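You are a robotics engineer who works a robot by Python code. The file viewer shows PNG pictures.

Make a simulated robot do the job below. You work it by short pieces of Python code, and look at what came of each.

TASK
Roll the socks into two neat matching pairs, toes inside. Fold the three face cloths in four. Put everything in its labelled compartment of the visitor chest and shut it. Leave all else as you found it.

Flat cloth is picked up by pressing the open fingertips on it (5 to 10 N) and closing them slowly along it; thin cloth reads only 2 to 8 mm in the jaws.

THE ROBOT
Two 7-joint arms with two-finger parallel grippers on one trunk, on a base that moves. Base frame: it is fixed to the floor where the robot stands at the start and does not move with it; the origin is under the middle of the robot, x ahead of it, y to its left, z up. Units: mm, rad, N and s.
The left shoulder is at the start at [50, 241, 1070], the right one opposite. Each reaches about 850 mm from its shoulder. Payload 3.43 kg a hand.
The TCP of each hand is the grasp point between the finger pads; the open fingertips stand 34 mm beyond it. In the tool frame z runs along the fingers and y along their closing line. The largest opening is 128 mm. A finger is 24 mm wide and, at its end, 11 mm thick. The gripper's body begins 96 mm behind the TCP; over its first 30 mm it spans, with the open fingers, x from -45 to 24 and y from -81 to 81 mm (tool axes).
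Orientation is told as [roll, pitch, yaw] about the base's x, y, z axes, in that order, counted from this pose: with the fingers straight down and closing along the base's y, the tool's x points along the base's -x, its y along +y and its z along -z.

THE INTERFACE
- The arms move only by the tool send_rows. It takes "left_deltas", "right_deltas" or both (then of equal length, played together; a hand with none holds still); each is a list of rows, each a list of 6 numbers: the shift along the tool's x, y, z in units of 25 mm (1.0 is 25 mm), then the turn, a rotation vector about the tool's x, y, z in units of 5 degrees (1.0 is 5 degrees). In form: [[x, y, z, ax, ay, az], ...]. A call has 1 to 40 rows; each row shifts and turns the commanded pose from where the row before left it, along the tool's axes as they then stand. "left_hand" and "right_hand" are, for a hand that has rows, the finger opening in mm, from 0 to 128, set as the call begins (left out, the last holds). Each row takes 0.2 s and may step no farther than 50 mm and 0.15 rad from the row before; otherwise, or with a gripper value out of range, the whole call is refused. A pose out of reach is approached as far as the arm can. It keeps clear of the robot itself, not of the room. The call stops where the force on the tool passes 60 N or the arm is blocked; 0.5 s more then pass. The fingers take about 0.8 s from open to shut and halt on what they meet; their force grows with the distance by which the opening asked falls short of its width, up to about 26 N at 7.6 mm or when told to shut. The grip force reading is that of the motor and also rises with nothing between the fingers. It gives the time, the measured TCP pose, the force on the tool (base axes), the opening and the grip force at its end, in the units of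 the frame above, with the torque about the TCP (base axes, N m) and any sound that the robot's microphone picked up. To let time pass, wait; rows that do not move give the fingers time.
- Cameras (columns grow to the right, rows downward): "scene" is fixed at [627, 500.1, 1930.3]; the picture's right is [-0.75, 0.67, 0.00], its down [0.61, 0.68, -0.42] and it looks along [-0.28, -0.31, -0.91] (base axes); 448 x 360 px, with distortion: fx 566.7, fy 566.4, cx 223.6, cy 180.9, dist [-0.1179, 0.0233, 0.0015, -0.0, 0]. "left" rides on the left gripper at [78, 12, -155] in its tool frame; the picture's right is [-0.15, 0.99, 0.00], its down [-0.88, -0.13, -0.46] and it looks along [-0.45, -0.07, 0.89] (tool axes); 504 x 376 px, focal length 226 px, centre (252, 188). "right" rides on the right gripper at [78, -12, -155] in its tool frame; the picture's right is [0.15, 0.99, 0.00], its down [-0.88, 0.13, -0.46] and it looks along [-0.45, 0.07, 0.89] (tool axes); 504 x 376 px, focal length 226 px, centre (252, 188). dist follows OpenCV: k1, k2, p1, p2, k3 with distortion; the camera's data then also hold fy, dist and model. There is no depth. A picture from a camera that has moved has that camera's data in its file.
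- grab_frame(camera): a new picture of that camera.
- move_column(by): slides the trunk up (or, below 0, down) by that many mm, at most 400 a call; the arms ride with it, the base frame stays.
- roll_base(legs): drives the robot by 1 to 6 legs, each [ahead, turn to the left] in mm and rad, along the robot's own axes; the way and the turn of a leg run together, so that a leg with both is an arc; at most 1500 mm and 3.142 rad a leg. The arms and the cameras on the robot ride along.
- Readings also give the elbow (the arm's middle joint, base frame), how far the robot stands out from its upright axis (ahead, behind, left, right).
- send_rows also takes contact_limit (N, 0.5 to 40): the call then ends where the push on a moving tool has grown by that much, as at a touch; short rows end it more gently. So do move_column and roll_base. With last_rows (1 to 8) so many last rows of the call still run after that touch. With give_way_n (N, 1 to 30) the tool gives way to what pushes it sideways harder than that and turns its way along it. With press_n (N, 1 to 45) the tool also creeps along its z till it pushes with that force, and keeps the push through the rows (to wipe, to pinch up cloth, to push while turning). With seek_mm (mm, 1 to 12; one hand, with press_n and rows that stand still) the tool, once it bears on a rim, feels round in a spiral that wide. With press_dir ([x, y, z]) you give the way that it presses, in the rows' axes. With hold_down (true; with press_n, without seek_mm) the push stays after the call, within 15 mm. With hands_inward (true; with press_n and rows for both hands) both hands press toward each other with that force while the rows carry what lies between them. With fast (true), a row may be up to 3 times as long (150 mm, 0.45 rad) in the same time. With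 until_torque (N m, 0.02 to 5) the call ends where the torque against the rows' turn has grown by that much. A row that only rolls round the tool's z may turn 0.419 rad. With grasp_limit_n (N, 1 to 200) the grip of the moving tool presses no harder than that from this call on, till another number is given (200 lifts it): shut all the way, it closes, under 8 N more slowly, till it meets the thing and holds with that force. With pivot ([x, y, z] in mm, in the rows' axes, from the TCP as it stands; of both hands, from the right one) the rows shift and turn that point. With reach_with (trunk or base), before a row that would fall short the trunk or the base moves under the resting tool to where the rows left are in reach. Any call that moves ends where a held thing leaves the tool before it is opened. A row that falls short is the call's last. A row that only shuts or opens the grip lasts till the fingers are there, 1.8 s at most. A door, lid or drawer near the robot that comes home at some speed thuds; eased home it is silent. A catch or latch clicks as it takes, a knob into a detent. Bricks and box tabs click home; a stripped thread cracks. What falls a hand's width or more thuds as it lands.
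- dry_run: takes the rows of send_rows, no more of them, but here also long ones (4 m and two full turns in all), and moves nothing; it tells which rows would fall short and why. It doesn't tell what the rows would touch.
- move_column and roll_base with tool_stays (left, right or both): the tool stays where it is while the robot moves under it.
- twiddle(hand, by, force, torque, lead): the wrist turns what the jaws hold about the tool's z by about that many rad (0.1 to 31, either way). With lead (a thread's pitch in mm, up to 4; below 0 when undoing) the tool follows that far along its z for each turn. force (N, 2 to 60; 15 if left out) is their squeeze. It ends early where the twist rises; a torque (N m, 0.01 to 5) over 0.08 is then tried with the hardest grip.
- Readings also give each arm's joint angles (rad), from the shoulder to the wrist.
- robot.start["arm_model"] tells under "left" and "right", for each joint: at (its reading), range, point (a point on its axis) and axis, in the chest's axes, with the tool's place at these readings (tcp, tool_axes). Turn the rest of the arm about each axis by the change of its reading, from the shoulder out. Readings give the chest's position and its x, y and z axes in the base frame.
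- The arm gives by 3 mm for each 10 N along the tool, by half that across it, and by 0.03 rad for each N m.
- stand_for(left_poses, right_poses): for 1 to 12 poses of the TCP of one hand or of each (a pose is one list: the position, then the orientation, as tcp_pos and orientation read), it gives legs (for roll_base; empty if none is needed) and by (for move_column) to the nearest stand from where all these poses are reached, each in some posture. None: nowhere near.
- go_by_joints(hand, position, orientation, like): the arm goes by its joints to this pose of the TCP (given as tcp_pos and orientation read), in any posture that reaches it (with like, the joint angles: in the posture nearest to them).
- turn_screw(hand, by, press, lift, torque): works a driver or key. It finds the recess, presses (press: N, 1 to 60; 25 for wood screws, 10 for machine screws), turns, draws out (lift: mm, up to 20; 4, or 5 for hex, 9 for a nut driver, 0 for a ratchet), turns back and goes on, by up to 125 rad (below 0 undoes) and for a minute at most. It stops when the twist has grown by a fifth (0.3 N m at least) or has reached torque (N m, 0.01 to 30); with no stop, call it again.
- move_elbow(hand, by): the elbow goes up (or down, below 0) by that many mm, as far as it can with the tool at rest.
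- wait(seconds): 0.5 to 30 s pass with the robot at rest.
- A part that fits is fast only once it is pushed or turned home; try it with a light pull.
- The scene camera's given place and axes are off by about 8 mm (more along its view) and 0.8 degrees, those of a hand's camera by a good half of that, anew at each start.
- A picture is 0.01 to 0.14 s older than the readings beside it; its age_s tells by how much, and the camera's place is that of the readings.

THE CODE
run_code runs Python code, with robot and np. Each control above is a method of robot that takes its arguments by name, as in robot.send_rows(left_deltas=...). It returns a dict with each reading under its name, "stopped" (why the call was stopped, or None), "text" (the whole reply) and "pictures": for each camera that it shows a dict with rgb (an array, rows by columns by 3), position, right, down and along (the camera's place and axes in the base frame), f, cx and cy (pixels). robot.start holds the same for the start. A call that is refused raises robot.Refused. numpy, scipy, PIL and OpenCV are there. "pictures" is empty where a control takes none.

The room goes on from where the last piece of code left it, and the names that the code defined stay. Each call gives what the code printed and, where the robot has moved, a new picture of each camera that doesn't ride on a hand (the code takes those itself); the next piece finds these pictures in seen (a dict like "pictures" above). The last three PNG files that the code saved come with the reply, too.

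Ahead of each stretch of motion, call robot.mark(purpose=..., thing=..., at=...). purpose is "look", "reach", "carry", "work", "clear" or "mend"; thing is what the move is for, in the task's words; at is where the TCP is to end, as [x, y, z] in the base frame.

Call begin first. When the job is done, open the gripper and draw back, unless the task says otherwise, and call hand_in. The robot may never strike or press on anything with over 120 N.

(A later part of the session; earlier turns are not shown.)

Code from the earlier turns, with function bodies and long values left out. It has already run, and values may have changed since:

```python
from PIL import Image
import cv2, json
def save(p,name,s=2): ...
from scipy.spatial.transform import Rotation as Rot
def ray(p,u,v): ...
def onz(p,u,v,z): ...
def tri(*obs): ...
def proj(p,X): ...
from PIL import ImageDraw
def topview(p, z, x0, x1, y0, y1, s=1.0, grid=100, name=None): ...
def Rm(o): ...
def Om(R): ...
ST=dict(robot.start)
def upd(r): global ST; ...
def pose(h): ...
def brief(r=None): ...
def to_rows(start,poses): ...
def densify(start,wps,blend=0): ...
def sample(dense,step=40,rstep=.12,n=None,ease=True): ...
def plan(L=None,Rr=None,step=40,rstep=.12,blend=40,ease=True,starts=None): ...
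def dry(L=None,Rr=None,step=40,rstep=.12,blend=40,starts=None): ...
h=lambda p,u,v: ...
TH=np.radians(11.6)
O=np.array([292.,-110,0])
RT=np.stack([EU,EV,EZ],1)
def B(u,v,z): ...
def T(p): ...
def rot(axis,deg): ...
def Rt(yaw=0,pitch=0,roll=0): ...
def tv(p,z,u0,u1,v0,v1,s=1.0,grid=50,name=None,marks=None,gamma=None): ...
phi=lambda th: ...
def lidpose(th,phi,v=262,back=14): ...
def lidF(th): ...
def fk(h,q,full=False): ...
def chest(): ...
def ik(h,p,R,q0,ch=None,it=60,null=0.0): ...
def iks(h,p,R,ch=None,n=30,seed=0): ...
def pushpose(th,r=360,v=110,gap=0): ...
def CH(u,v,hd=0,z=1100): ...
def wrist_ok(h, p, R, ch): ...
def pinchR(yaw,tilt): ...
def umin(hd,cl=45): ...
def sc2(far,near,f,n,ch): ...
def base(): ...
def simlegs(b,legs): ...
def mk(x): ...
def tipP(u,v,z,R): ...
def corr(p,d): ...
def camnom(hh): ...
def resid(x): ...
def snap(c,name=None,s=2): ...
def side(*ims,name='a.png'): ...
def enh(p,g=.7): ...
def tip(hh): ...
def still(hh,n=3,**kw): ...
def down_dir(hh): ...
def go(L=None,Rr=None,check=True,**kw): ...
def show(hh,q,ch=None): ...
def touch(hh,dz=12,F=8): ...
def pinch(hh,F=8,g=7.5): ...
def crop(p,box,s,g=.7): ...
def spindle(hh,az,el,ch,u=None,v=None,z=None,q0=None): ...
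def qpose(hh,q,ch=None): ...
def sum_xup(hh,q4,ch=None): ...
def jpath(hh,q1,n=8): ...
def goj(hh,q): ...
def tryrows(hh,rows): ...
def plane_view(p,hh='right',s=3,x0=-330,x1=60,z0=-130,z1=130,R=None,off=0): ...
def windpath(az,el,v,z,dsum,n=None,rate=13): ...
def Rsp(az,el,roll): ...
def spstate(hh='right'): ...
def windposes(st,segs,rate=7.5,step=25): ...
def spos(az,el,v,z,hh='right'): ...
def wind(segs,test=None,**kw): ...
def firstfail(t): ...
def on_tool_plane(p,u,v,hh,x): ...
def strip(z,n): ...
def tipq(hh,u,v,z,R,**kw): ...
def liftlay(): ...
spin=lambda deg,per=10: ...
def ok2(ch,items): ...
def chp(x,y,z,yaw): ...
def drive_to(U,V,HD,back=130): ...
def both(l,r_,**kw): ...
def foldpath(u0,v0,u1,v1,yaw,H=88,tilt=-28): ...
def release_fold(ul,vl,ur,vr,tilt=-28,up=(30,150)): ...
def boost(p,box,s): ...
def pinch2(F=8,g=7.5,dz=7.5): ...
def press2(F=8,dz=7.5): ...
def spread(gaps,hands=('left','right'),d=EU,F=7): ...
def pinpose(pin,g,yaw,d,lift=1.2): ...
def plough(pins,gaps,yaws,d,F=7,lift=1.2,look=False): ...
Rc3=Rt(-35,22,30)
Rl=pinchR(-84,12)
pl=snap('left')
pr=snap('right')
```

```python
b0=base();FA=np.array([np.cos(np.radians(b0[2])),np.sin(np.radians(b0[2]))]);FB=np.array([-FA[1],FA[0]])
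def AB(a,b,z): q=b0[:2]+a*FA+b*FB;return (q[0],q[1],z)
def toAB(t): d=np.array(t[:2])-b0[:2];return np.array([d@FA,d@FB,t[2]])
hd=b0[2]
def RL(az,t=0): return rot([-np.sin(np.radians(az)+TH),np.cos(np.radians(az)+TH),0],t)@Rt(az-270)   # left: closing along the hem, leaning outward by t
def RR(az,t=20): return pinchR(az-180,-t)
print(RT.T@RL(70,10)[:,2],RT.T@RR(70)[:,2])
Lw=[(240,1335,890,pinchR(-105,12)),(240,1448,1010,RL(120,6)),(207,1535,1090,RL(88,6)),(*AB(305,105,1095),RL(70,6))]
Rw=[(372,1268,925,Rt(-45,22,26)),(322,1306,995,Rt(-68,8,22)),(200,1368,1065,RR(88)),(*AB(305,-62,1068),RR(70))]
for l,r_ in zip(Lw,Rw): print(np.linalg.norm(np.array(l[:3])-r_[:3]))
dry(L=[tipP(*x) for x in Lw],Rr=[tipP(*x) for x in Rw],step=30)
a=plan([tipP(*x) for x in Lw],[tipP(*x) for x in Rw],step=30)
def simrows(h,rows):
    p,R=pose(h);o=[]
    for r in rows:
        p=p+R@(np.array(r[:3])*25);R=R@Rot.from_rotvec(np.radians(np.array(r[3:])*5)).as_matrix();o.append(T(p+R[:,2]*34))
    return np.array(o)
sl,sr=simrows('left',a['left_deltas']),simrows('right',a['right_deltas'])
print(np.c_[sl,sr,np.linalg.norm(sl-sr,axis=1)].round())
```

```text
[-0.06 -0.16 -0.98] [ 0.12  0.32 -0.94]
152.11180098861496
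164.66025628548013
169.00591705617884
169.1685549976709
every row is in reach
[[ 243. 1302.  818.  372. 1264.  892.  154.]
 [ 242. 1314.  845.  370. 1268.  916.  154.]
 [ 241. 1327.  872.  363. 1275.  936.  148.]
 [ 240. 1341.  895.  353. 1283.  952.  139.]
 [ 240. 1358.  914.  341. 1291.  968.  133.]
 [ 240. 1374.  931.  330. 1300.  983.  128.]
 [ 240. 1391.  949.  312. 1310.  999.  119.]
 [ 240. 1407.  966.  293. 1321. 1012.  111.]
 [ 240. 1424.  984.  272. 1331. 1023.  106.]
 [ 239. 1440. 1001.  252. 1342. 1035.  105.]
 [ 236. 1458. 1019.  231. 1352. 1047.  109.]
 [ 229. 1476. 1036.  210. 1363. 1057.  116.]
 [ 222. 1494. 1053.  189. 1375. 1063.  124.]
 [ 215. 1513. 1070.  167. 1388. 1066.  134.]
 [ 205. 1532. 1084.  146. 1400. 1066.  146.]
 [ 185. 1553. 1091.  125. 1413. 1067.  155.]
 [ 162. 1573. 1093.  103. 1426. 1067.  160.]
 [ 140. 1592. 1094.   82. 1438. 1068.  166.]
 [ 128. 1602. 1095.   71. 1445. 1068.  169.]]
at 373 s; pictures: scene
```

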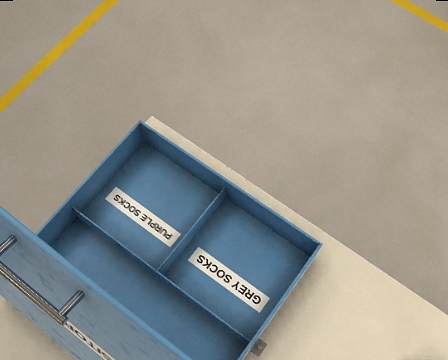

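```python
from scipy.interpolate import PchipInterpolator
from scipy.spatial.transform import Slerp
def syncplan(W,step=30,rstep=.12,ease=True,smooth=True):
    # W: {hand:[(u,v,z,R),...]} fingertip waypoints, same count; shared timing
    K=len(next(iter(W.values())));s=np.linspace(0,K,K*200+1);D={}
    seg=np.zeros(K)
    PP={};RRs={}
    for h,w in W.items():
        PP[h]=np.array([tip(h)]+[x[:3] for x in w],float);RRs[h]=Rot.from_matrix([pose(h)[1]]+[x[3] for x in w])
        seg=np.maximum(seg,np.maximum(np.linalg.norm(np.diff(PP[h],axis=0),axis=1)/step,(RRs[h][:-1].inv()*RRs[h][1:]).magnitude()/rstep))
    kn=np.r_[0,np.cumsum(np.maximum(seg,1e-3))];Tt=kn[-1]
    n=max(1,int(np.ceil(Tt*1.05+(1 if ease and Tt>2 else 0))));wts=np.ones(n)
    if ease and n>=4: wts[0]=wts[-1]=.5
    ss=np.minimum(np.cumsum(wts)/wts.sum()*Tt,Tt);a={}
    for h in W:
        P_=PchipInterpolator(kn,PP[h])(ss) if smooth and K>1 else np.stack([np.interp(ss,kn,PP[h][:,i]) for i in range(3)],1)
        Rs=Slerp(kn,RRs[h])(ss).as_matrix()
        a[h+'_deltas']=to_rows(pose(h),[tipP(*p,R) for p,R in zip(P_,Rs)])
    return a
def sync(l=None,r_=None,step=30,rstep=.12,ease=True,smooth=True,run=True,show=False,quiet=False,**kw):
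    W={h:w for h,w in(('left',l),('right',r_)) if w};a=syncplan(W,step,rstep,ease,smooth)
    if show:
        S=[simrows(h,a[h+'_deltas']) for h in W];print(np.c_[tuple(S)+((np.linalg.norm(S[0]-S[1],axis=1),) if len(S)>1 else ())].round())
    t=robot.dry_run(**a)['text']
    if not run: print(t);return
    if 'every row is in reach' not in t: raise RuntimeError(t)
    r=upd(robot.send_rows(**a,**kw))
    if not quiet: print('t',r['time'],'stopped',r['stopped'],*[(h,tip(h).round(1),ST[h+'_contact_force'],ST[h+'_finger_gap']) for h in W])
    return r
sync(Lw,Rw,run=False,show=True)
```

```text
[[ 243. 1301.  819.  372. 1262.  887.  151.]
 [ 241. 1312.  846.  372. 1264.  902.  150.]
 [ 240. 1325.  872.  372. 1266.  915.  150.]
 [ 240. 1338.  894.  372. 1269.  927.  153.]
 [ 240. 1352.  914.  370. 1272.  938.  155.]
 [ 240. 1367.  932.  366. 1276.  948.  156.]
 [ 240. 1384.  949.  359. 1281.  957.  158.]
 [ 240. 1400.  965.  351. 1287.  966.  159.]
 [ 240. 1417.  981.  342. 1293.  976.  161.]
 [ 240. 1434.  996.  331. 1300.  986.  163.]
 [ 240. 1450. 1012.  320. 1307.  997.  165.]
 [ 238. 1467. 1030.  305. 1316. 1011.  166.]
 [ 233. 1483. 1049.  283. 1327. 1027.  166.]
 [ 226. 1500. 1067.  258. 1339. 1044.  166.]
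 [ 218. 1516. 1081.  232. 1352. 1057.  167.]
 [ 209. 1531. 1089.  206. 1365. 1064.  168.]
 [ 200. 1545. 1091.  182. 1378. 1066.  170.]
 [ 187. 1559. 1093.  158. 1392. 1067.  172.]
 [ 173. 1572. 1094.  134. 1406. 1067.  173.]
 [ 156. 1584. 1095.  109. 1421. 1068.  172.]
 [ 138. 1596. 1095.   84. 1437. 1068.  170.]
 [ 128. 1602. 1095.   71. 1445. 1068.  169.]]
every row is in reach
at 373 s; pictures: scene
```

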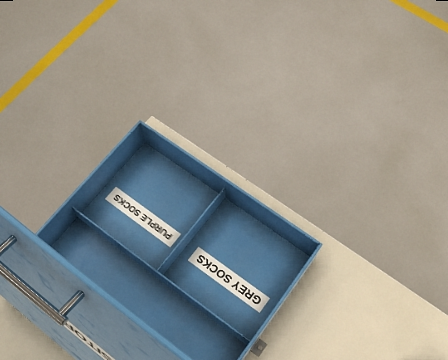

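```python
robot.mark(purpose='work',thing='blue face cloth',at=[float(x) for x in tipP(*Lw[-1])[0]])
r=sync(Lw,Rw,left_hand=0,right_hand=0,grasp_limit_n=200)
pl=snap('left');pr=snap('right')
side(crop(pl,(0,0,504,376),1.8),crop(pr,(0,0,504,376),1.8),name='a.png')
```

```text
t 378.1 stopped None ('left', array([ 129.5, 1601.5, 1092.7]), [0.6, 0.0, 1.5], 2.7) ('right', array([  71.7, 1444.6, 1068.6]), [1.2, 1.1, 0.9], 2.7)
at 378 s; pictures: scene, a.png
```

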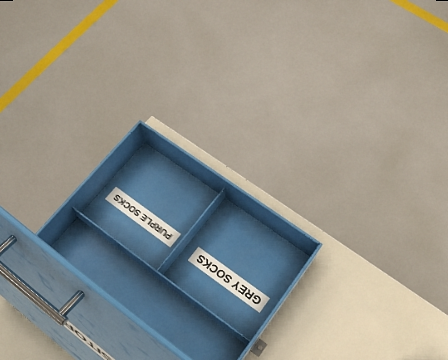

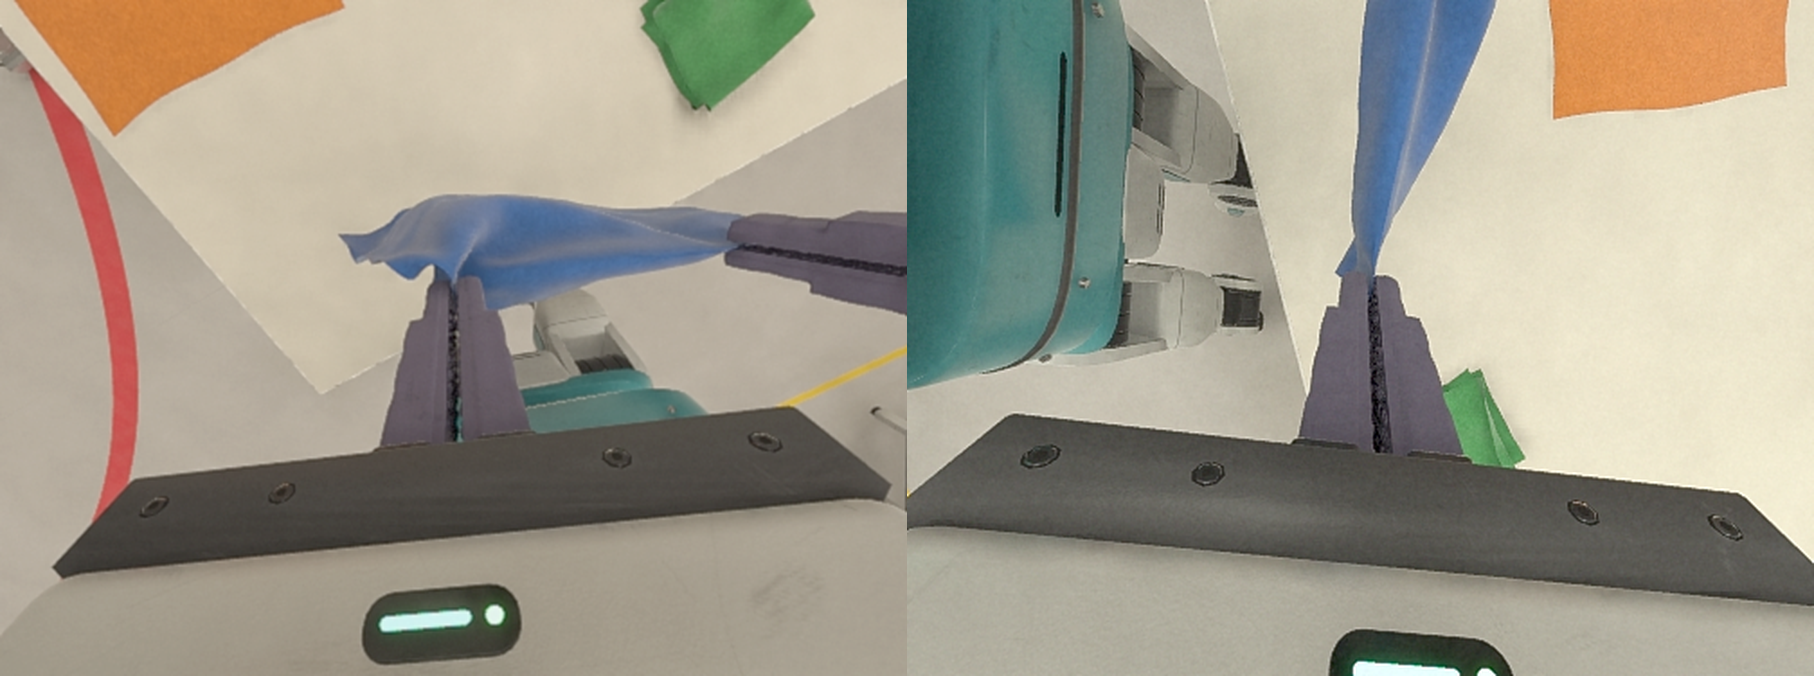

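```python
side(crop(pl,(170,85,450,190),5,.8),crop(pr,(220,0,350,170),3.5,.8),name='a.png')
for h,p in(('left',pl),('right',pr)):
    print(h,toAB(T(p['position'])))
    for nm,q in dict(Lt=toAB(tip('left')),Rt=toAB(tip('right')),BL=(305,130,850),BR=(305,-100,860)).items(): print(nm,proj(p,B(*AB(*q)))[0].round())
```

```text
left [ 383.59  119.54 1284.84]
Lt [[256. 167.]]
Rt [[411. 133.]]
BL [[226. 123.]]
BR [[348. 104.]]
right [ 293.06  -56.92 1269.49]
Lt [[293. -75.]]
Rt [[257. 166.]]
BL [[265.  51.]]
BR [[247. 183.]]
at 378 s; pictures: a.png
```

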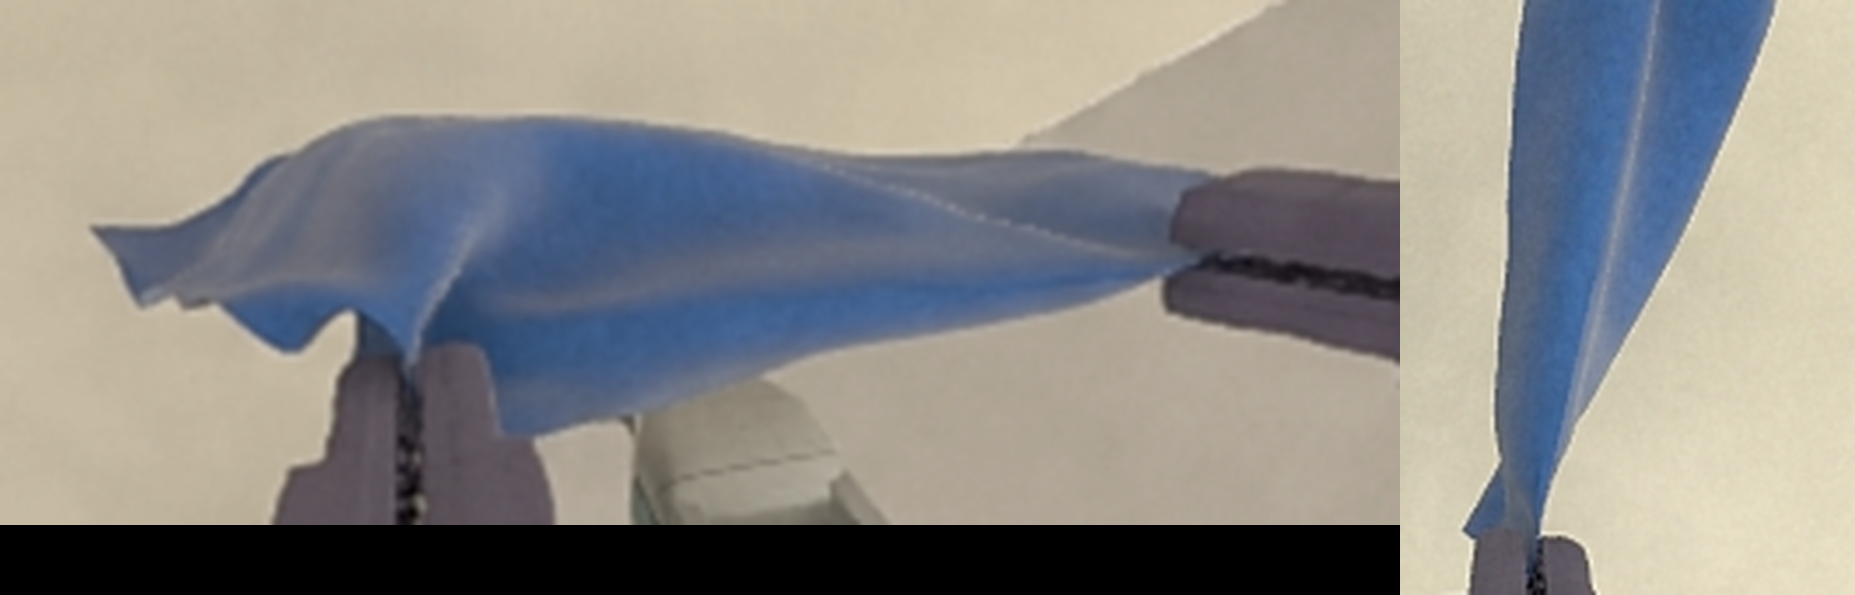

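```python
def LR(a,b,z,db=169,dz=24,da=0,tl=4,tr=20): return (*AB(a,b,z),RL(70,tl)),(*AB(a+da,b-db,z-dz),RR(70,tr))
W_=[LR(283,93,1056),LR(305,90,1036),LR(375,90,978),LR(440,90,922,dz=20)]
Lw=[w[0] for w in W_];Rw=[w[1] for w in W_]
sync(Lw,Rw,run=False,show=True,step=20)
```

```text
[[ 119. 1601. 1085.   62. 1444. 1061.  169.]
 [ 107. 1600. 1070.   49. 1442. 1046.  170.]
 [ 104. 1598. 1056.   46. 1439. 1032.  171.]
 [ 113. 1592. 1044.   56. 1433. 1020.  171.]
 [ 127. 1586. 1032.   70. 1427. 1008.  171.]
 [ 140. 1581. 1021.   82. 1422.  996.  171.]
 [ 153. 1576. 1009.   95. 1417.  985.  171.]
 [ 166. 1571.  998.  109. 1413.  973.  171.]
 [ 180. 1567.  986.  122. 1408.  962.  171.]
 [ 193. 1562.  975.  135. 1403.  951.  171.]
 [ 205. 1558.  963.  148. 1399.  940.  171.]
 [ 218. 1553.  951.  161. 1394.  929.  171.]
 [ 231. 1548.  940.  173. 1390.  918.  170.]
 [ 244. 1544.  928.  186. 1385.  907.  170.]
 [ 250. 1541.  922.  192. 1383.  902.  170.]]
every row is in reach
at 380 s; pictures: scene
```

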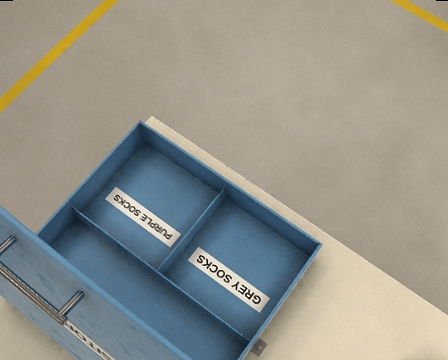

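```python
robot.mark(purpose='work',thing='blue face cloth',at=[float(x) for x in tipP(*Lw[-1])[0]])
r=sync(Lw,Rw,step=20)
pl=snap('left');pr=snap('right')
side(crop(pl,(0,0,504,376),1.8),crop(pr,(0,0,504,376),1.8),name='a.png')
def tab(p,z,a0,a1,b0_,b1,s=2,grid=50,marks=None):
    H=int((a1-a0)*s);W=int((b1-b0_)*s)
    A_,B_=np.meshgrid(a1-(np.arange(H)+.5)/s,b1-(np.arange(W)+.5)/s,indexing='ij')
    q=b0[:2]+np.outer(A_.ravel(),FA)+np.outer(B_.ravel(),FB)
    X=O+np.c_[q,np.full(len(q),z)]@RT.T
    uv,zz=proj(p,X);uv[zz<1]=-10
    im=cv2.remap(enh(p,.8)['rgb'],uv[:,0].reshape(H,W).astype('f'),uv[:,1].reshape(H,W).astype('f'),cv2.INTER_CUBIC)
    ov=Image.fromarray(im.copy());d=ImageDraw.Draw(ov)
    xs=range(int(np.ceil(a0/grid))*grid,int(a1),grid);ys=range(int(np.ceil(b0_/grid))*grid,int(b1),grid)
    for x in xs: d.line([(0,(a1-x)*s),(W,(a1-x)*s)],fill=(0,255,255))
    for y in ys: d.line([((b1-y)*s,0),((b1-y)*s,H)],fill=(0,255,255))
    I=Image.blend(Image.fromarray(im),ov,.35);d=ImageDraw.Draw(I)
    for x in xs: d.text((2,(a1-x)*s),str(x),fill=(255,0,0))
    for y in ys: d.text(((b1-y)*s+2,2),str(y),fill=(255,0,0))
    for m in marks or []:
        x,y=(b1-m[1])*s,(a1-m[0])*s;d.ellipse([x-3,y-3,x+3,y+3],outline=(255,0,0))
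    return I
side(tab(pl,802,220,540,-180,240,2.1),tab(pr,802,220,540,-180,240,2.1),name='b.png')
```

```text
t 383.3 stopped None ('left', array([ 250.1, 1541.2,  921.7]), [-0.9, 0.2, 2.2], 2.7) ('right', array([ 193.7, 1383.1,  903.3]), [0.3, 0.6, 1.7], 2.7)
at 383 s; pictures: scene, a.png, b.png
```

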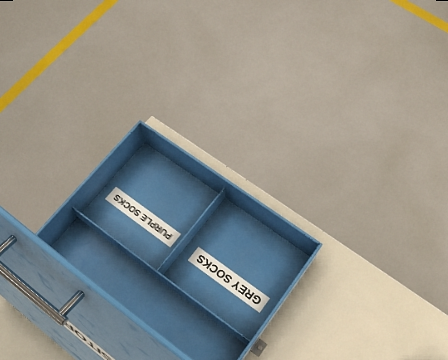

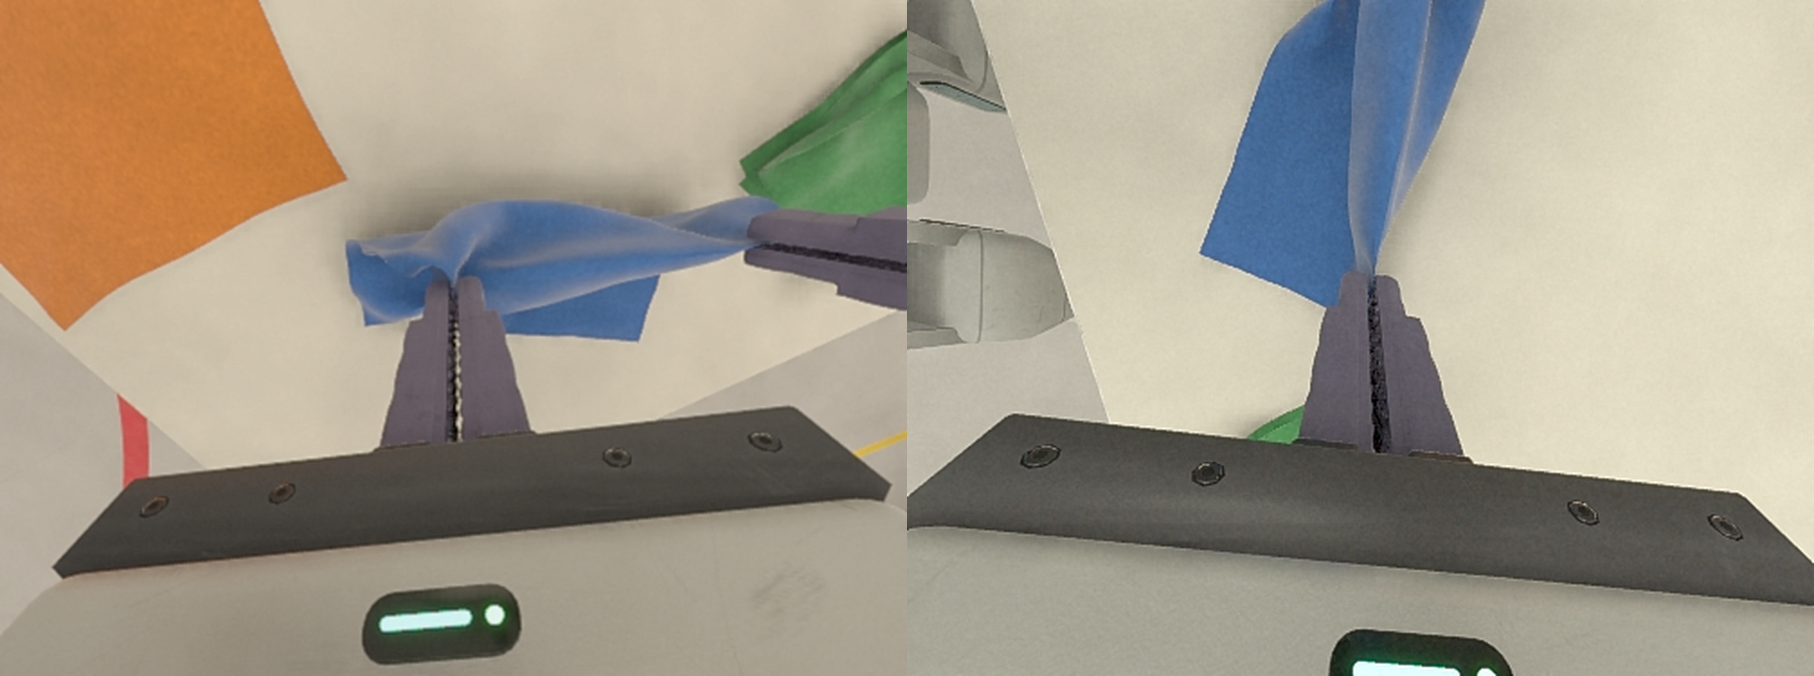

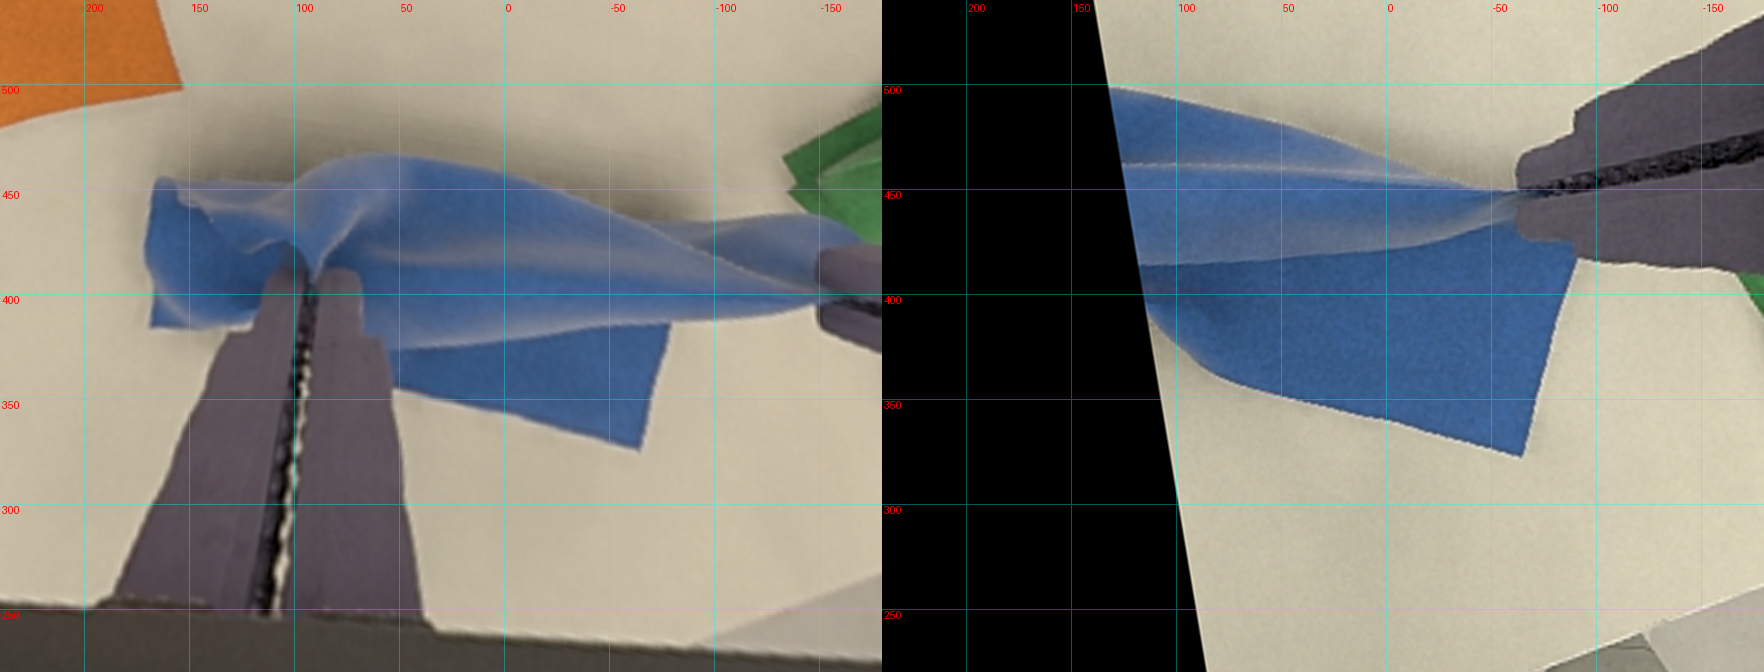

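```python
side(crop(pl,(180,100,300,200),8,.9),crop(pr,(160,0,330,120),5,.9),name='a.png')
```

```text
at 383 s; pictures: a.png
```

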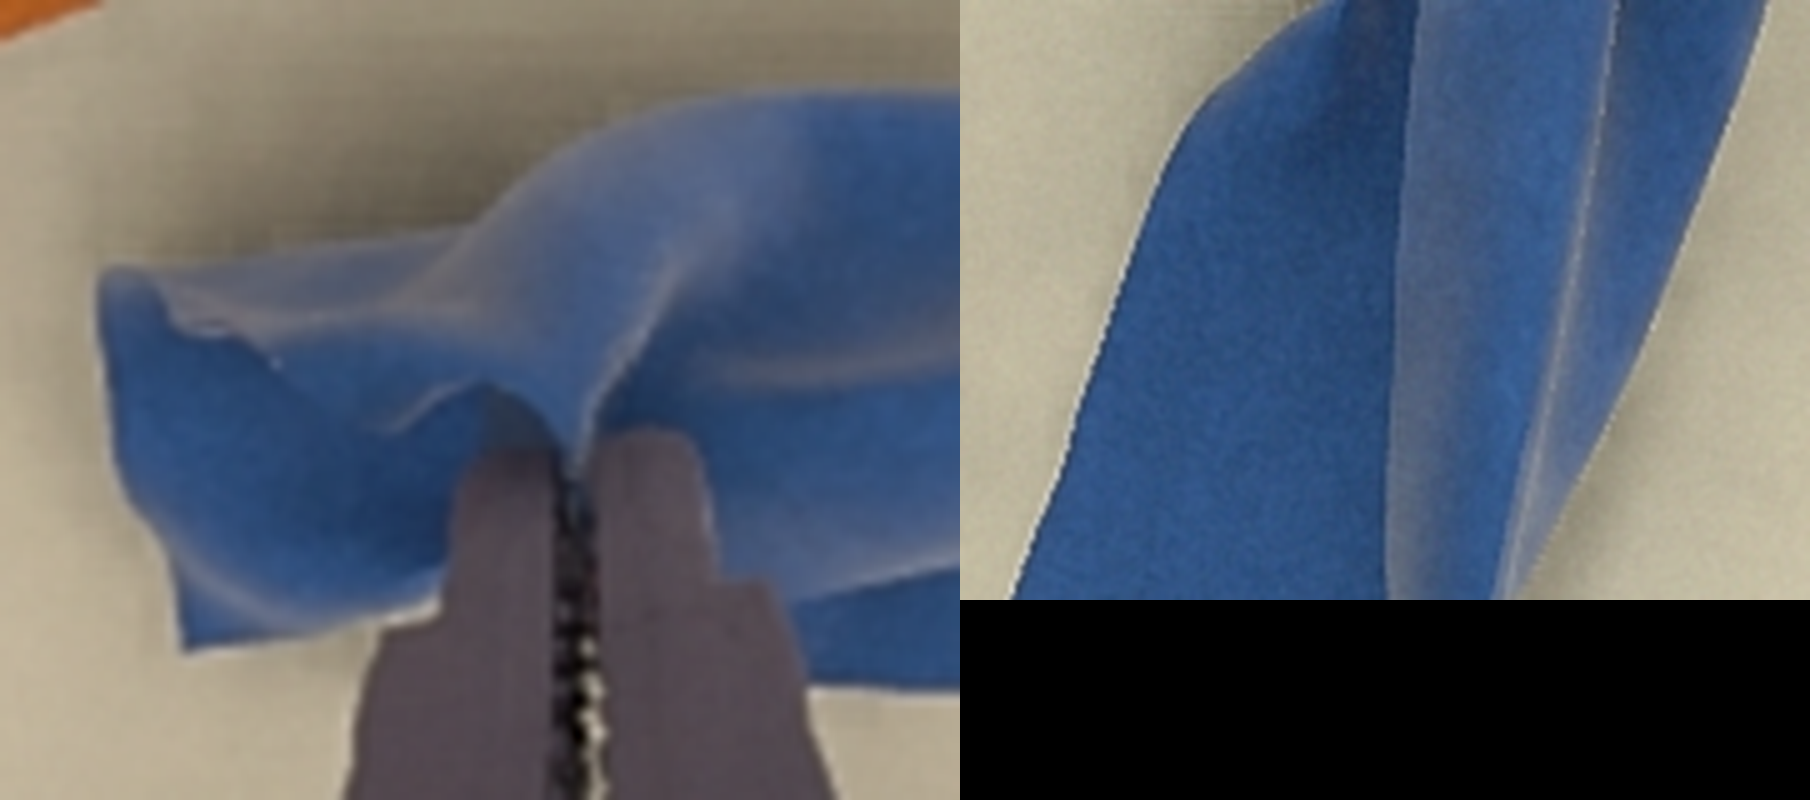

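```python
W_=[LR(470,76,898,dz=-4,da=4),LR(492,64,884,dz=-14,da=6)]
Lw=[w[0] for w in W_];Rw=[w[1] for w in W_]
robot.mark(purpose='work',thing='blue face cloth',at=[float(x) for x in tipP(*Lw[-1])[0]])
r=sync(Lw,Rw,step=16)
pl=snap('left');pr=snap('right')
side(crop(pl,(100,40,450,260),2.8),crop(pr,(120,0,400,220),2.8),name='a.png')
side(tab(pl,802,260,580,-180,240,2.1),tab(pr,802,260,580,-180,240,2.1),name='b.png')
```

```text
t 385.0 stopped None ('left', array([ 289.8, 1499. ,  884.2]), [-0.6, -1.2, 2.9], 2.7) ('right', array([ 238.6, 1337.4,  897.7]), [-0.3, 3.8, 0.8], 2.7)
at 385 s; pictures: scene, a.png, b.png
```

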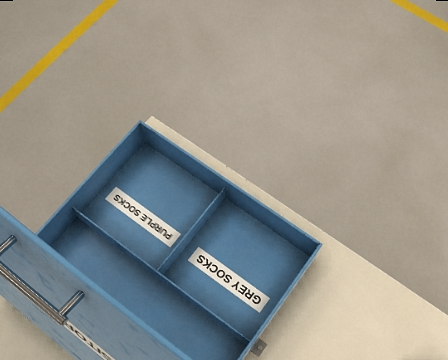

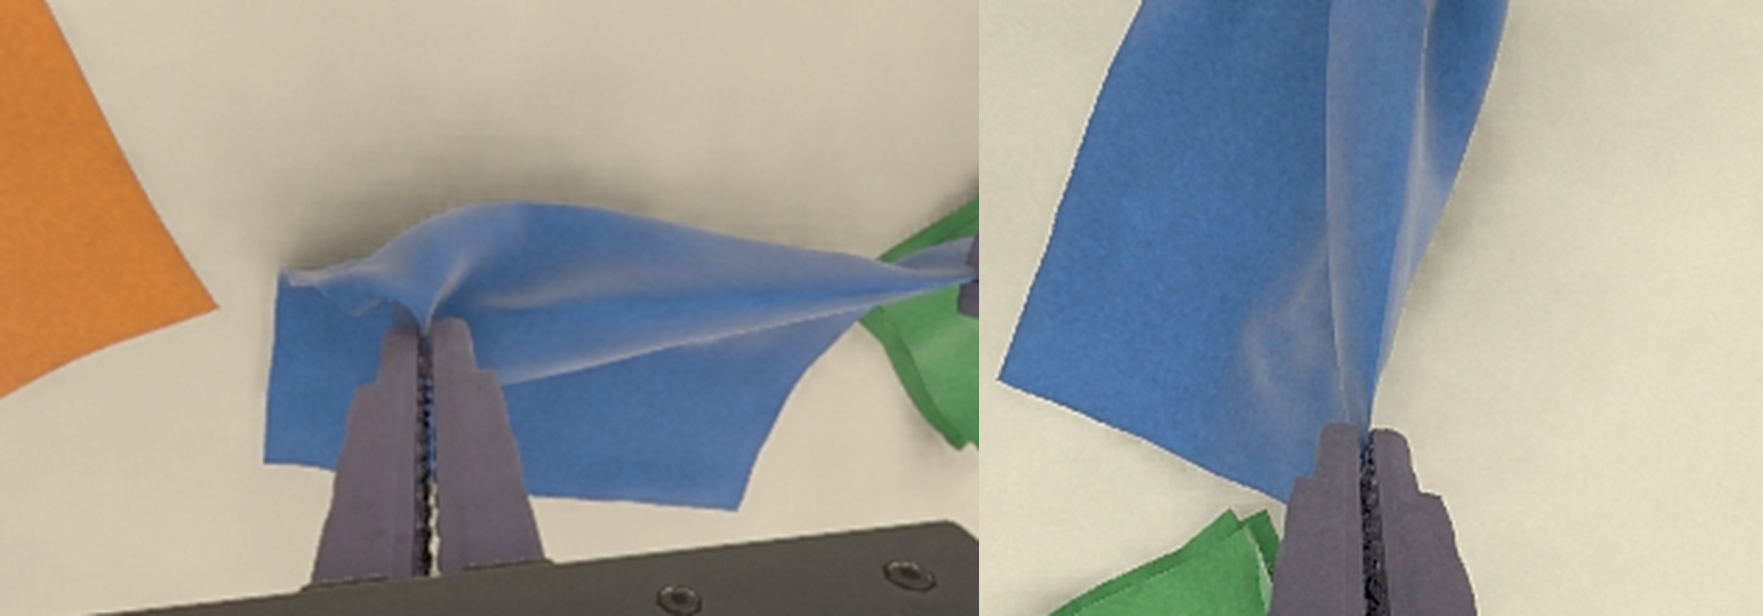

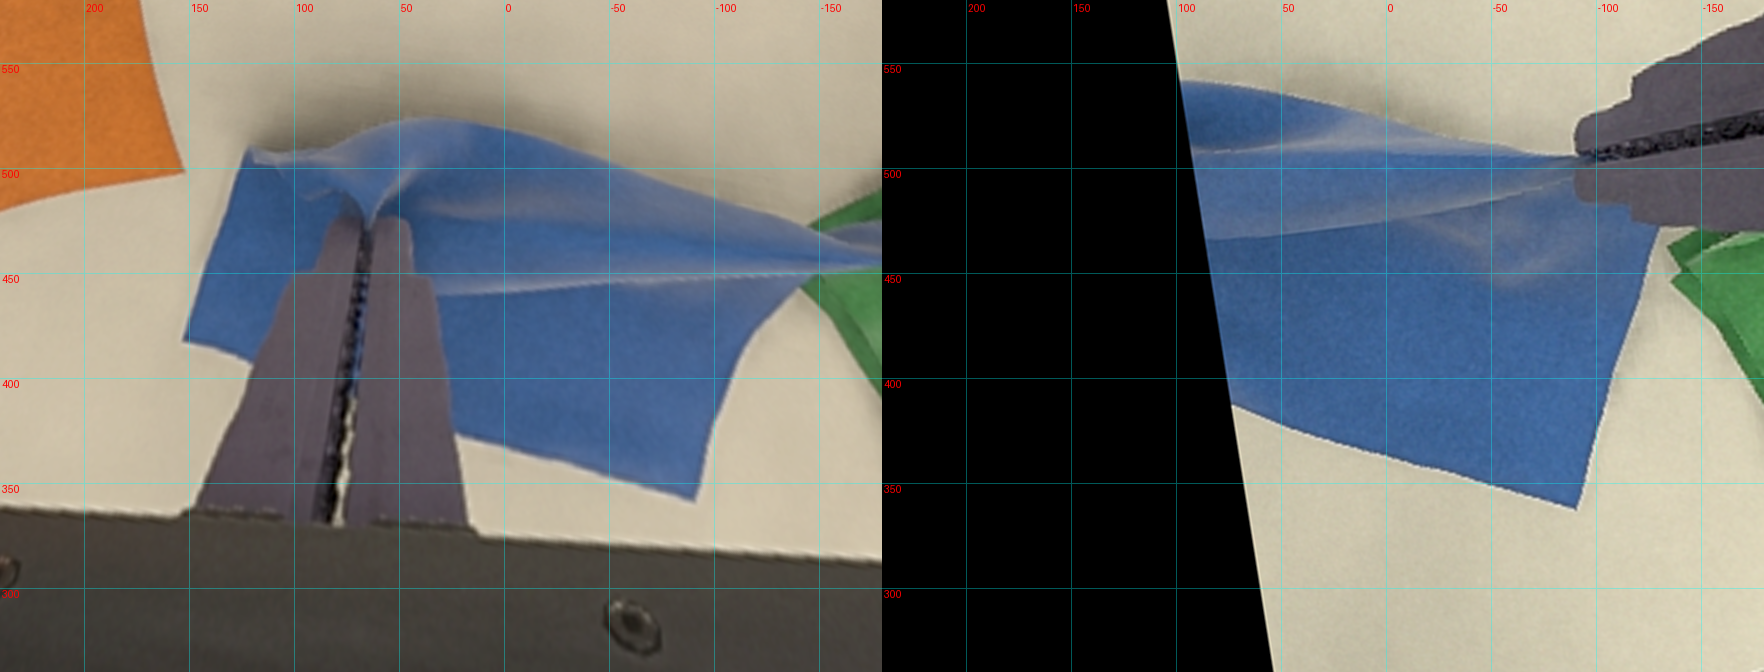

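```python
def frame(Oab,Lab):
    Oab=np.array(Oab,float);s=np.array(Lab,float)-Oab;s/=np.linalg.norm(s);t=np.array([s[1],-s[0]])
    az=hd+np.degrees(np.arctan2(s[1],s[0]))
    return (lambda S,Tt,z:AB(*(Oab+S*s+Tt*t),z)),az,(lambda q:np.array([(toAB(q)[:2]-Oab)@s,(toAB(q)[:2]-Oab)@t,q[2]]))
ST_,azc,toST=frame((339,-91),(417,153));print(azc,toST(tip('left')),toST(tip('right')))
Lw=[(*ST_(195,98,868),RL(62,3)),(*ST_(197,62,852),RL(azc+3,2)),(*ST_(197,27,826),RL(azc,0))]
Rw=[(*ST_(25,128,876),RR(62,20)),(*ST_(21,92,852),RR(azc+3,19)),(*ST_(20,60,826),RR(azc,18))]
sync(Lw,Rw,step=14,run=False,show=True)
```

```text
52.30648442158966 [193.85  98.4  884.18] [ 34.71 156.67 897.7 ]
[[ 290. 1499.  881.  234. 1339.  894.  170.]
 [ 290. 1499.  876.  224. 1342.  887.  171.]
 [ 290. 1500.  871.  215. 1345.  880.  172.]
 [ 289. 1501.  866.  205. 1350.  872.  174.]
 [ 282. 1507.  861.  196. 1355.  866.  175.]
 [ 272. 1516.  857.  187. 1361.  859.  177.]
 [ 263. 1524.  852.  179. 1366.  852.  179.]
 [ 255. 1530.  846.  171. 1372.  845.  179.]
 [ 247. 1536.  838.  164. 1377.  837.  180.]
 [ 239. 1542.  830.  157. 1382.  830.  180.]
 [ 235. 1545.  826.  153. 1385.  826.  180.]]
every row is in reach
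at 385 s; pictures: scene
```

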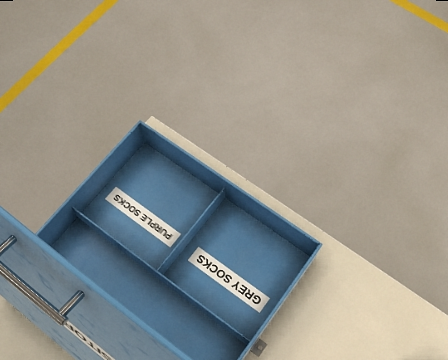

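```python
robot.mark(purpose='work',thing='blue face cloth',at=[float(x) for x in tipP(*Lw[-1])[0]])
r=sync(Lw,Rw,step=14)
pl=snap('left');pr=snap('right')
side(crop(pl,(100,0,480,260),2.6),crop(pr,(120,0,440,240),2.6),name='a.png')
mk=[(339,-91),(417,153)]
side(tab(pl,803,280,600,-180,240,2.1,marks=mk),tab(pr,803,280,600,-180,240,2.1,marks=mk),name='b.png')
```

```text
t 389.4 stopped None ('left', array([ 233.4, 1543.2,  826. ]), [-1.0, -4.6, 2.2], 3.0) ('right', array([ 153. , 1386.2,  826.1]), [0.9, 6.0, 1.9], 2.7)
at 389 s; pictures: scene, a.png, b.png
```

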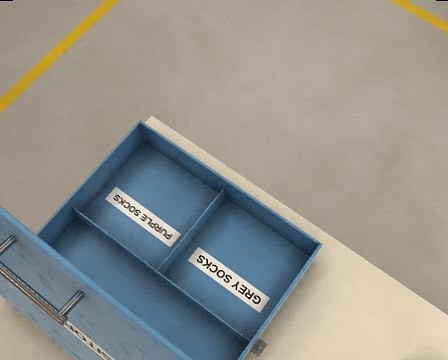

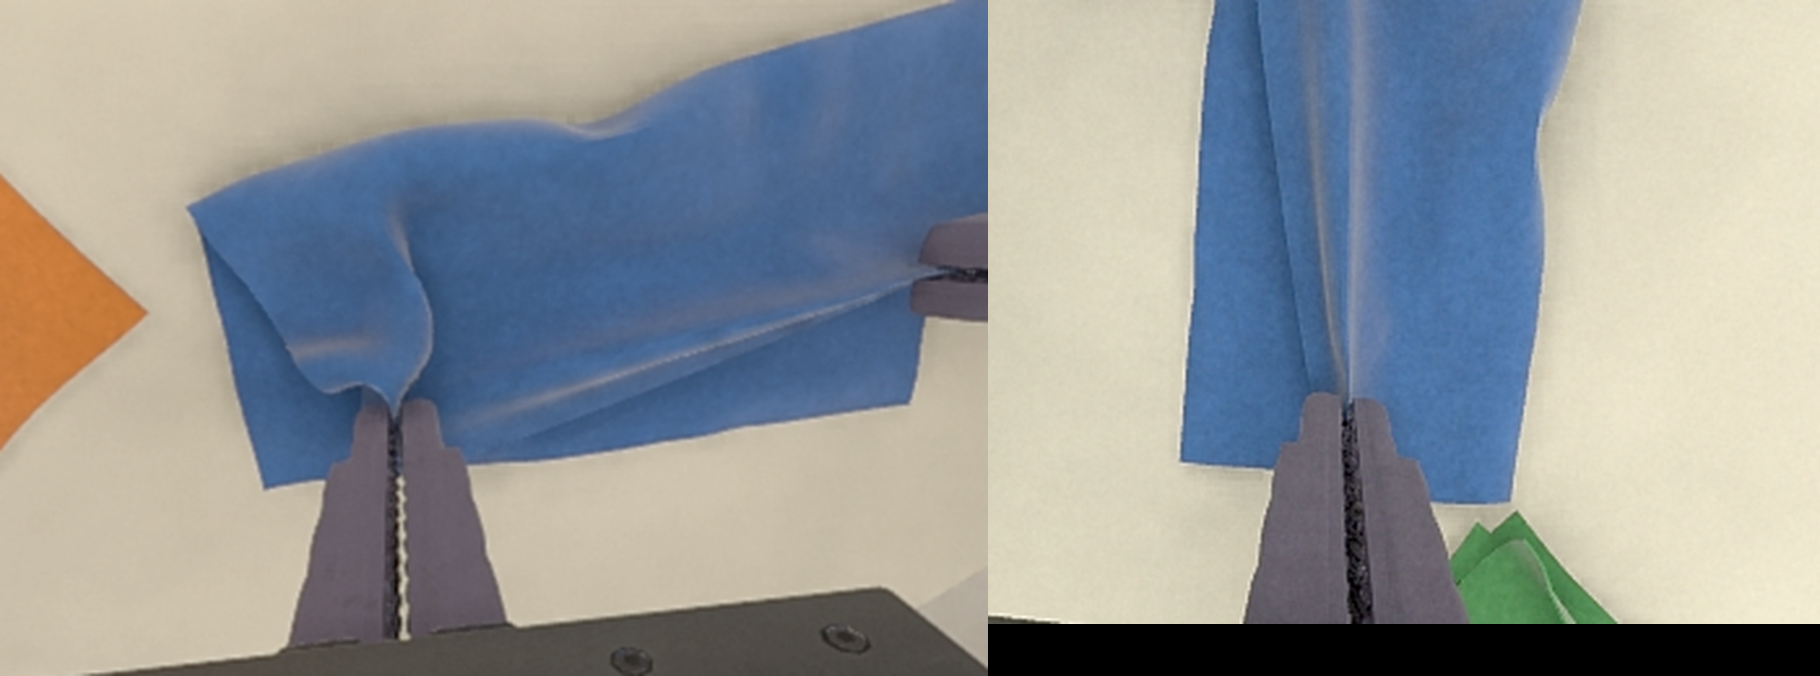

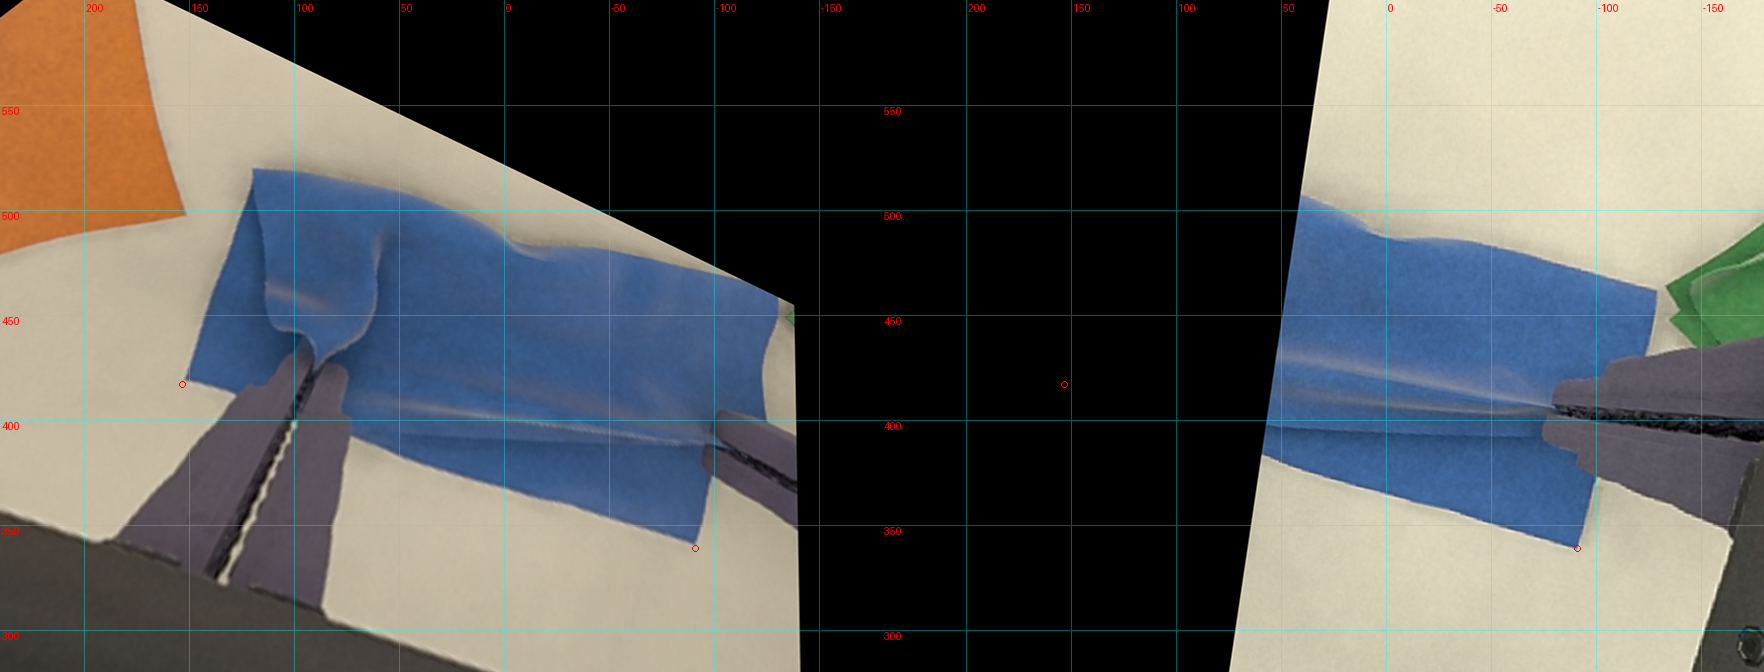

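```python
Lw=[(*ST_(194,17,809),RL(azc,0))];Rw=[(*ST_(22,54,811),RR(azc,15))]
robot.mark(purpose='work',thing='blue face cloth',at=[float(x) for x in tipP(*Lw[-1])[0]])
r=sync(Lw,Rw,step=10)
press2(F=5,dz=6)
def tdir(az): return RT@np.array([np.cos(np.radians(az)),np.sin(np.radians(az)),0])
def spread(dirs,gaps,F=5):
    for g in gaps:
        kw={}
        for h,az in dirs.items():
            p,R=pose(h);d=R.T@tdir(az)*(g-ST[h+'_finger_gap'])/2/25
            kw[h+'_hand']=g;kw[h+'_deltas']=[[*map(float,d/2),0,0,0]]*2
        r=upd(robot.send_rows(press_n=F,**kw))
        print(r['time'],r['stopped'],[(toST(tip(h)).round(1),ST[h+'_finger_gap'],ST[h+'_contact_force']) for h in dirs])
spread({'left':azc,'right':azc+90},[18,34])
pl=snap('left');pr=snap('right')
side(crop(pl,(100,0,480,260),2.6),crop(pr,(120,0,440,240),2.6),name='a.png')
```

```text
t 390.6 stopped None ('left', array([ 227.2, 1549. ,  810.2]), [-0.8, -5.5, 6.3], 3.0) ('right', array([ 149.8, 1390.2,  811.6]), [1.3, 6.3, 2.5], 2.7)
[ 226.72 1549.23  808.1 ] [ 150.3  1390.29  806.82] [-1.0, -5.4, 5.2] [0.4, 5.8, 5.6]
393.2 None [(array([205.1,  16.9, 806.3]), 18.0, [-0.1, -1.1, 1.5]), (array([ 20.8,  47.5, 806. ]), 17.7, [-0.8, 0.5, 4.7])]
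394.1 None [(array([212.7,  16.9, 805.2]), 33.9, [-0.7, -1.0, 1.8]), (array([ 21.1,  39. , 805.9]), 33.6, [1.5, -0.1, 3.4])]
at 394 s; pictures: scene, a.png
```

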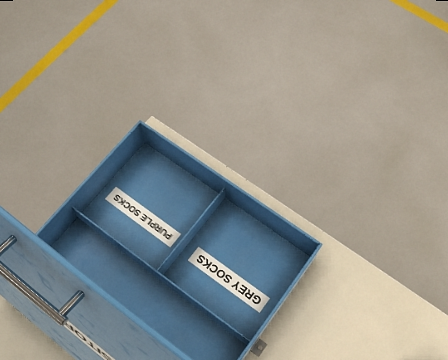

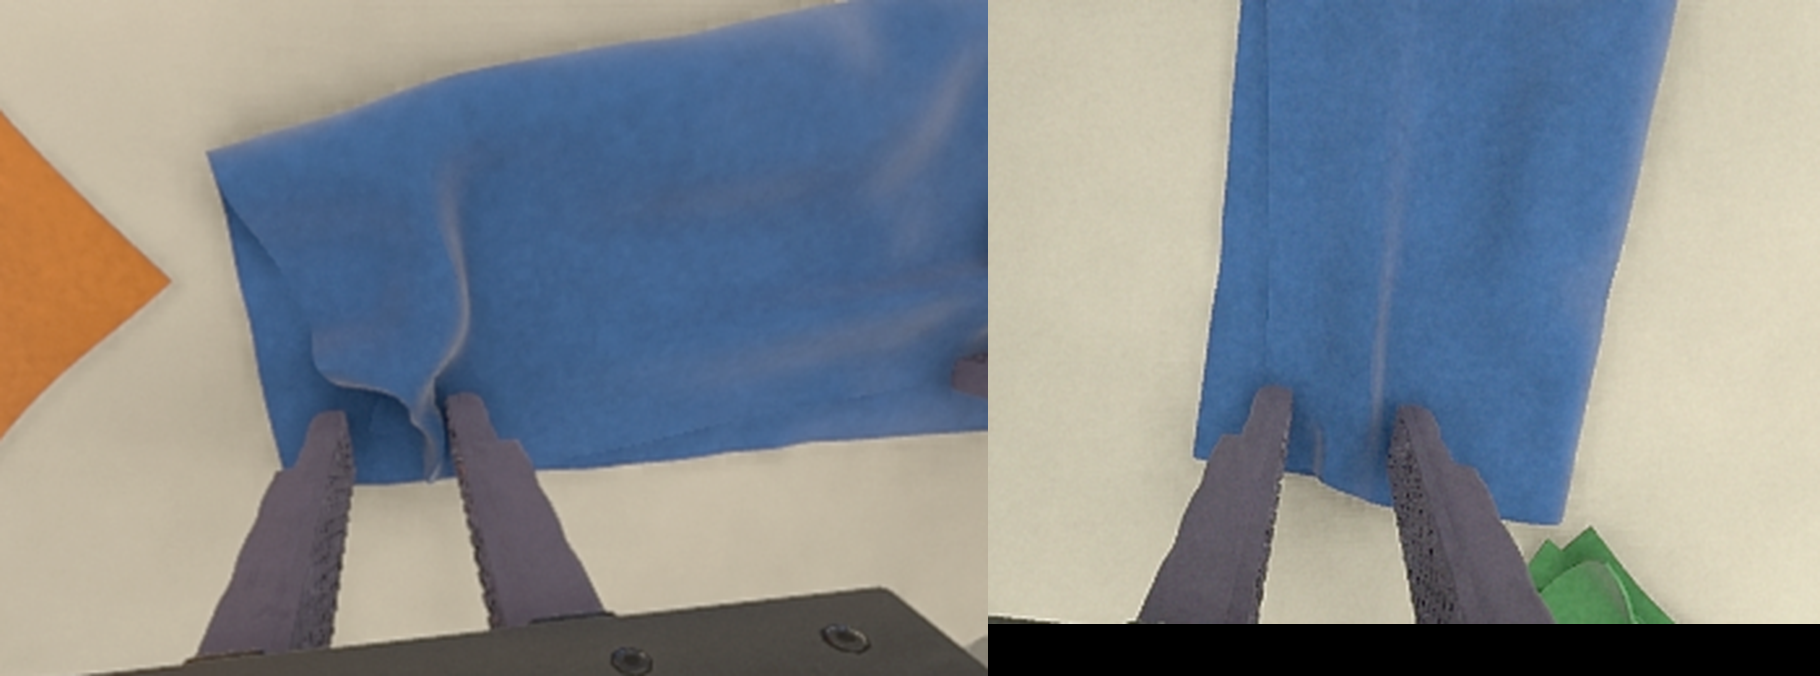

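```python
side(crop(pl,(170,50,320,200),6.5,.9),crop(pr,(190,110,350,220),5,.9),name='a.png')
def tst(p,z,s0,s1,t0,t1,sc=3,grid=25,F=None):
    F=F or ST_
    H=int((t1-t0)*sc);W=int((s1-s0)*sc)
    T_,S_=np.meshgrid(t1-(np.arange(H)+.5)/sc,s1-(np.arange(W)+.5)/sc,indexing='ij')
    o=np.array(F(0,0,z));es=np.array(F(1,0,z))-o;et=np.array(F(0,1,z))-o
    X=O+(o+np.outer(S_.ravel(),es)+np.outer(T_.ravel(),et))@RT.T
    uv,zz=proj(p,X);uv[zz<1]=-10
    im=cv2.remap(enh(p,.9)['rgb'],uv[:,0].reshape(H,W).astype('f'),uv[:,1].reshape(H,W).astype('f'),cv2.INTER_CUBIC)
    ov=Image.fromarray(im.copy());d=ImageDraw.Draw(ov)
    xs=range(int(np.ceil(t0/grid))*grid,int(t1),grid);ys=range(int(np.ceil(s0/grid))*grid,int(s1),grid)
    for x in xs: d.line([(0,(t1-x)*sc),(W,(t1-x)*sc)],fill=(0,255,255))
    for y in ys: d.line([((s1-y)*sc,0),((s1-y)*sc,H)],fill=(0,255,255))
    I=Image.blend(Image.fromarray(im),ov,.25);d=ImageDraw.Draw(I)
    for x in xs: d.text((2,(t1-x)*sc),str(x),fill=(255,0,0))
    for y in ys: d.text(((s1-y)*sc+2,2),str(y),fill=(255,0,0))
    return I
side(tst(pl,805,100,280,-30,150,4.5),tst(pr,805,-30,150,-30,150,4.5),name='b.png')
```

```text
at 394 s; pictures: a.png, b.png
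```

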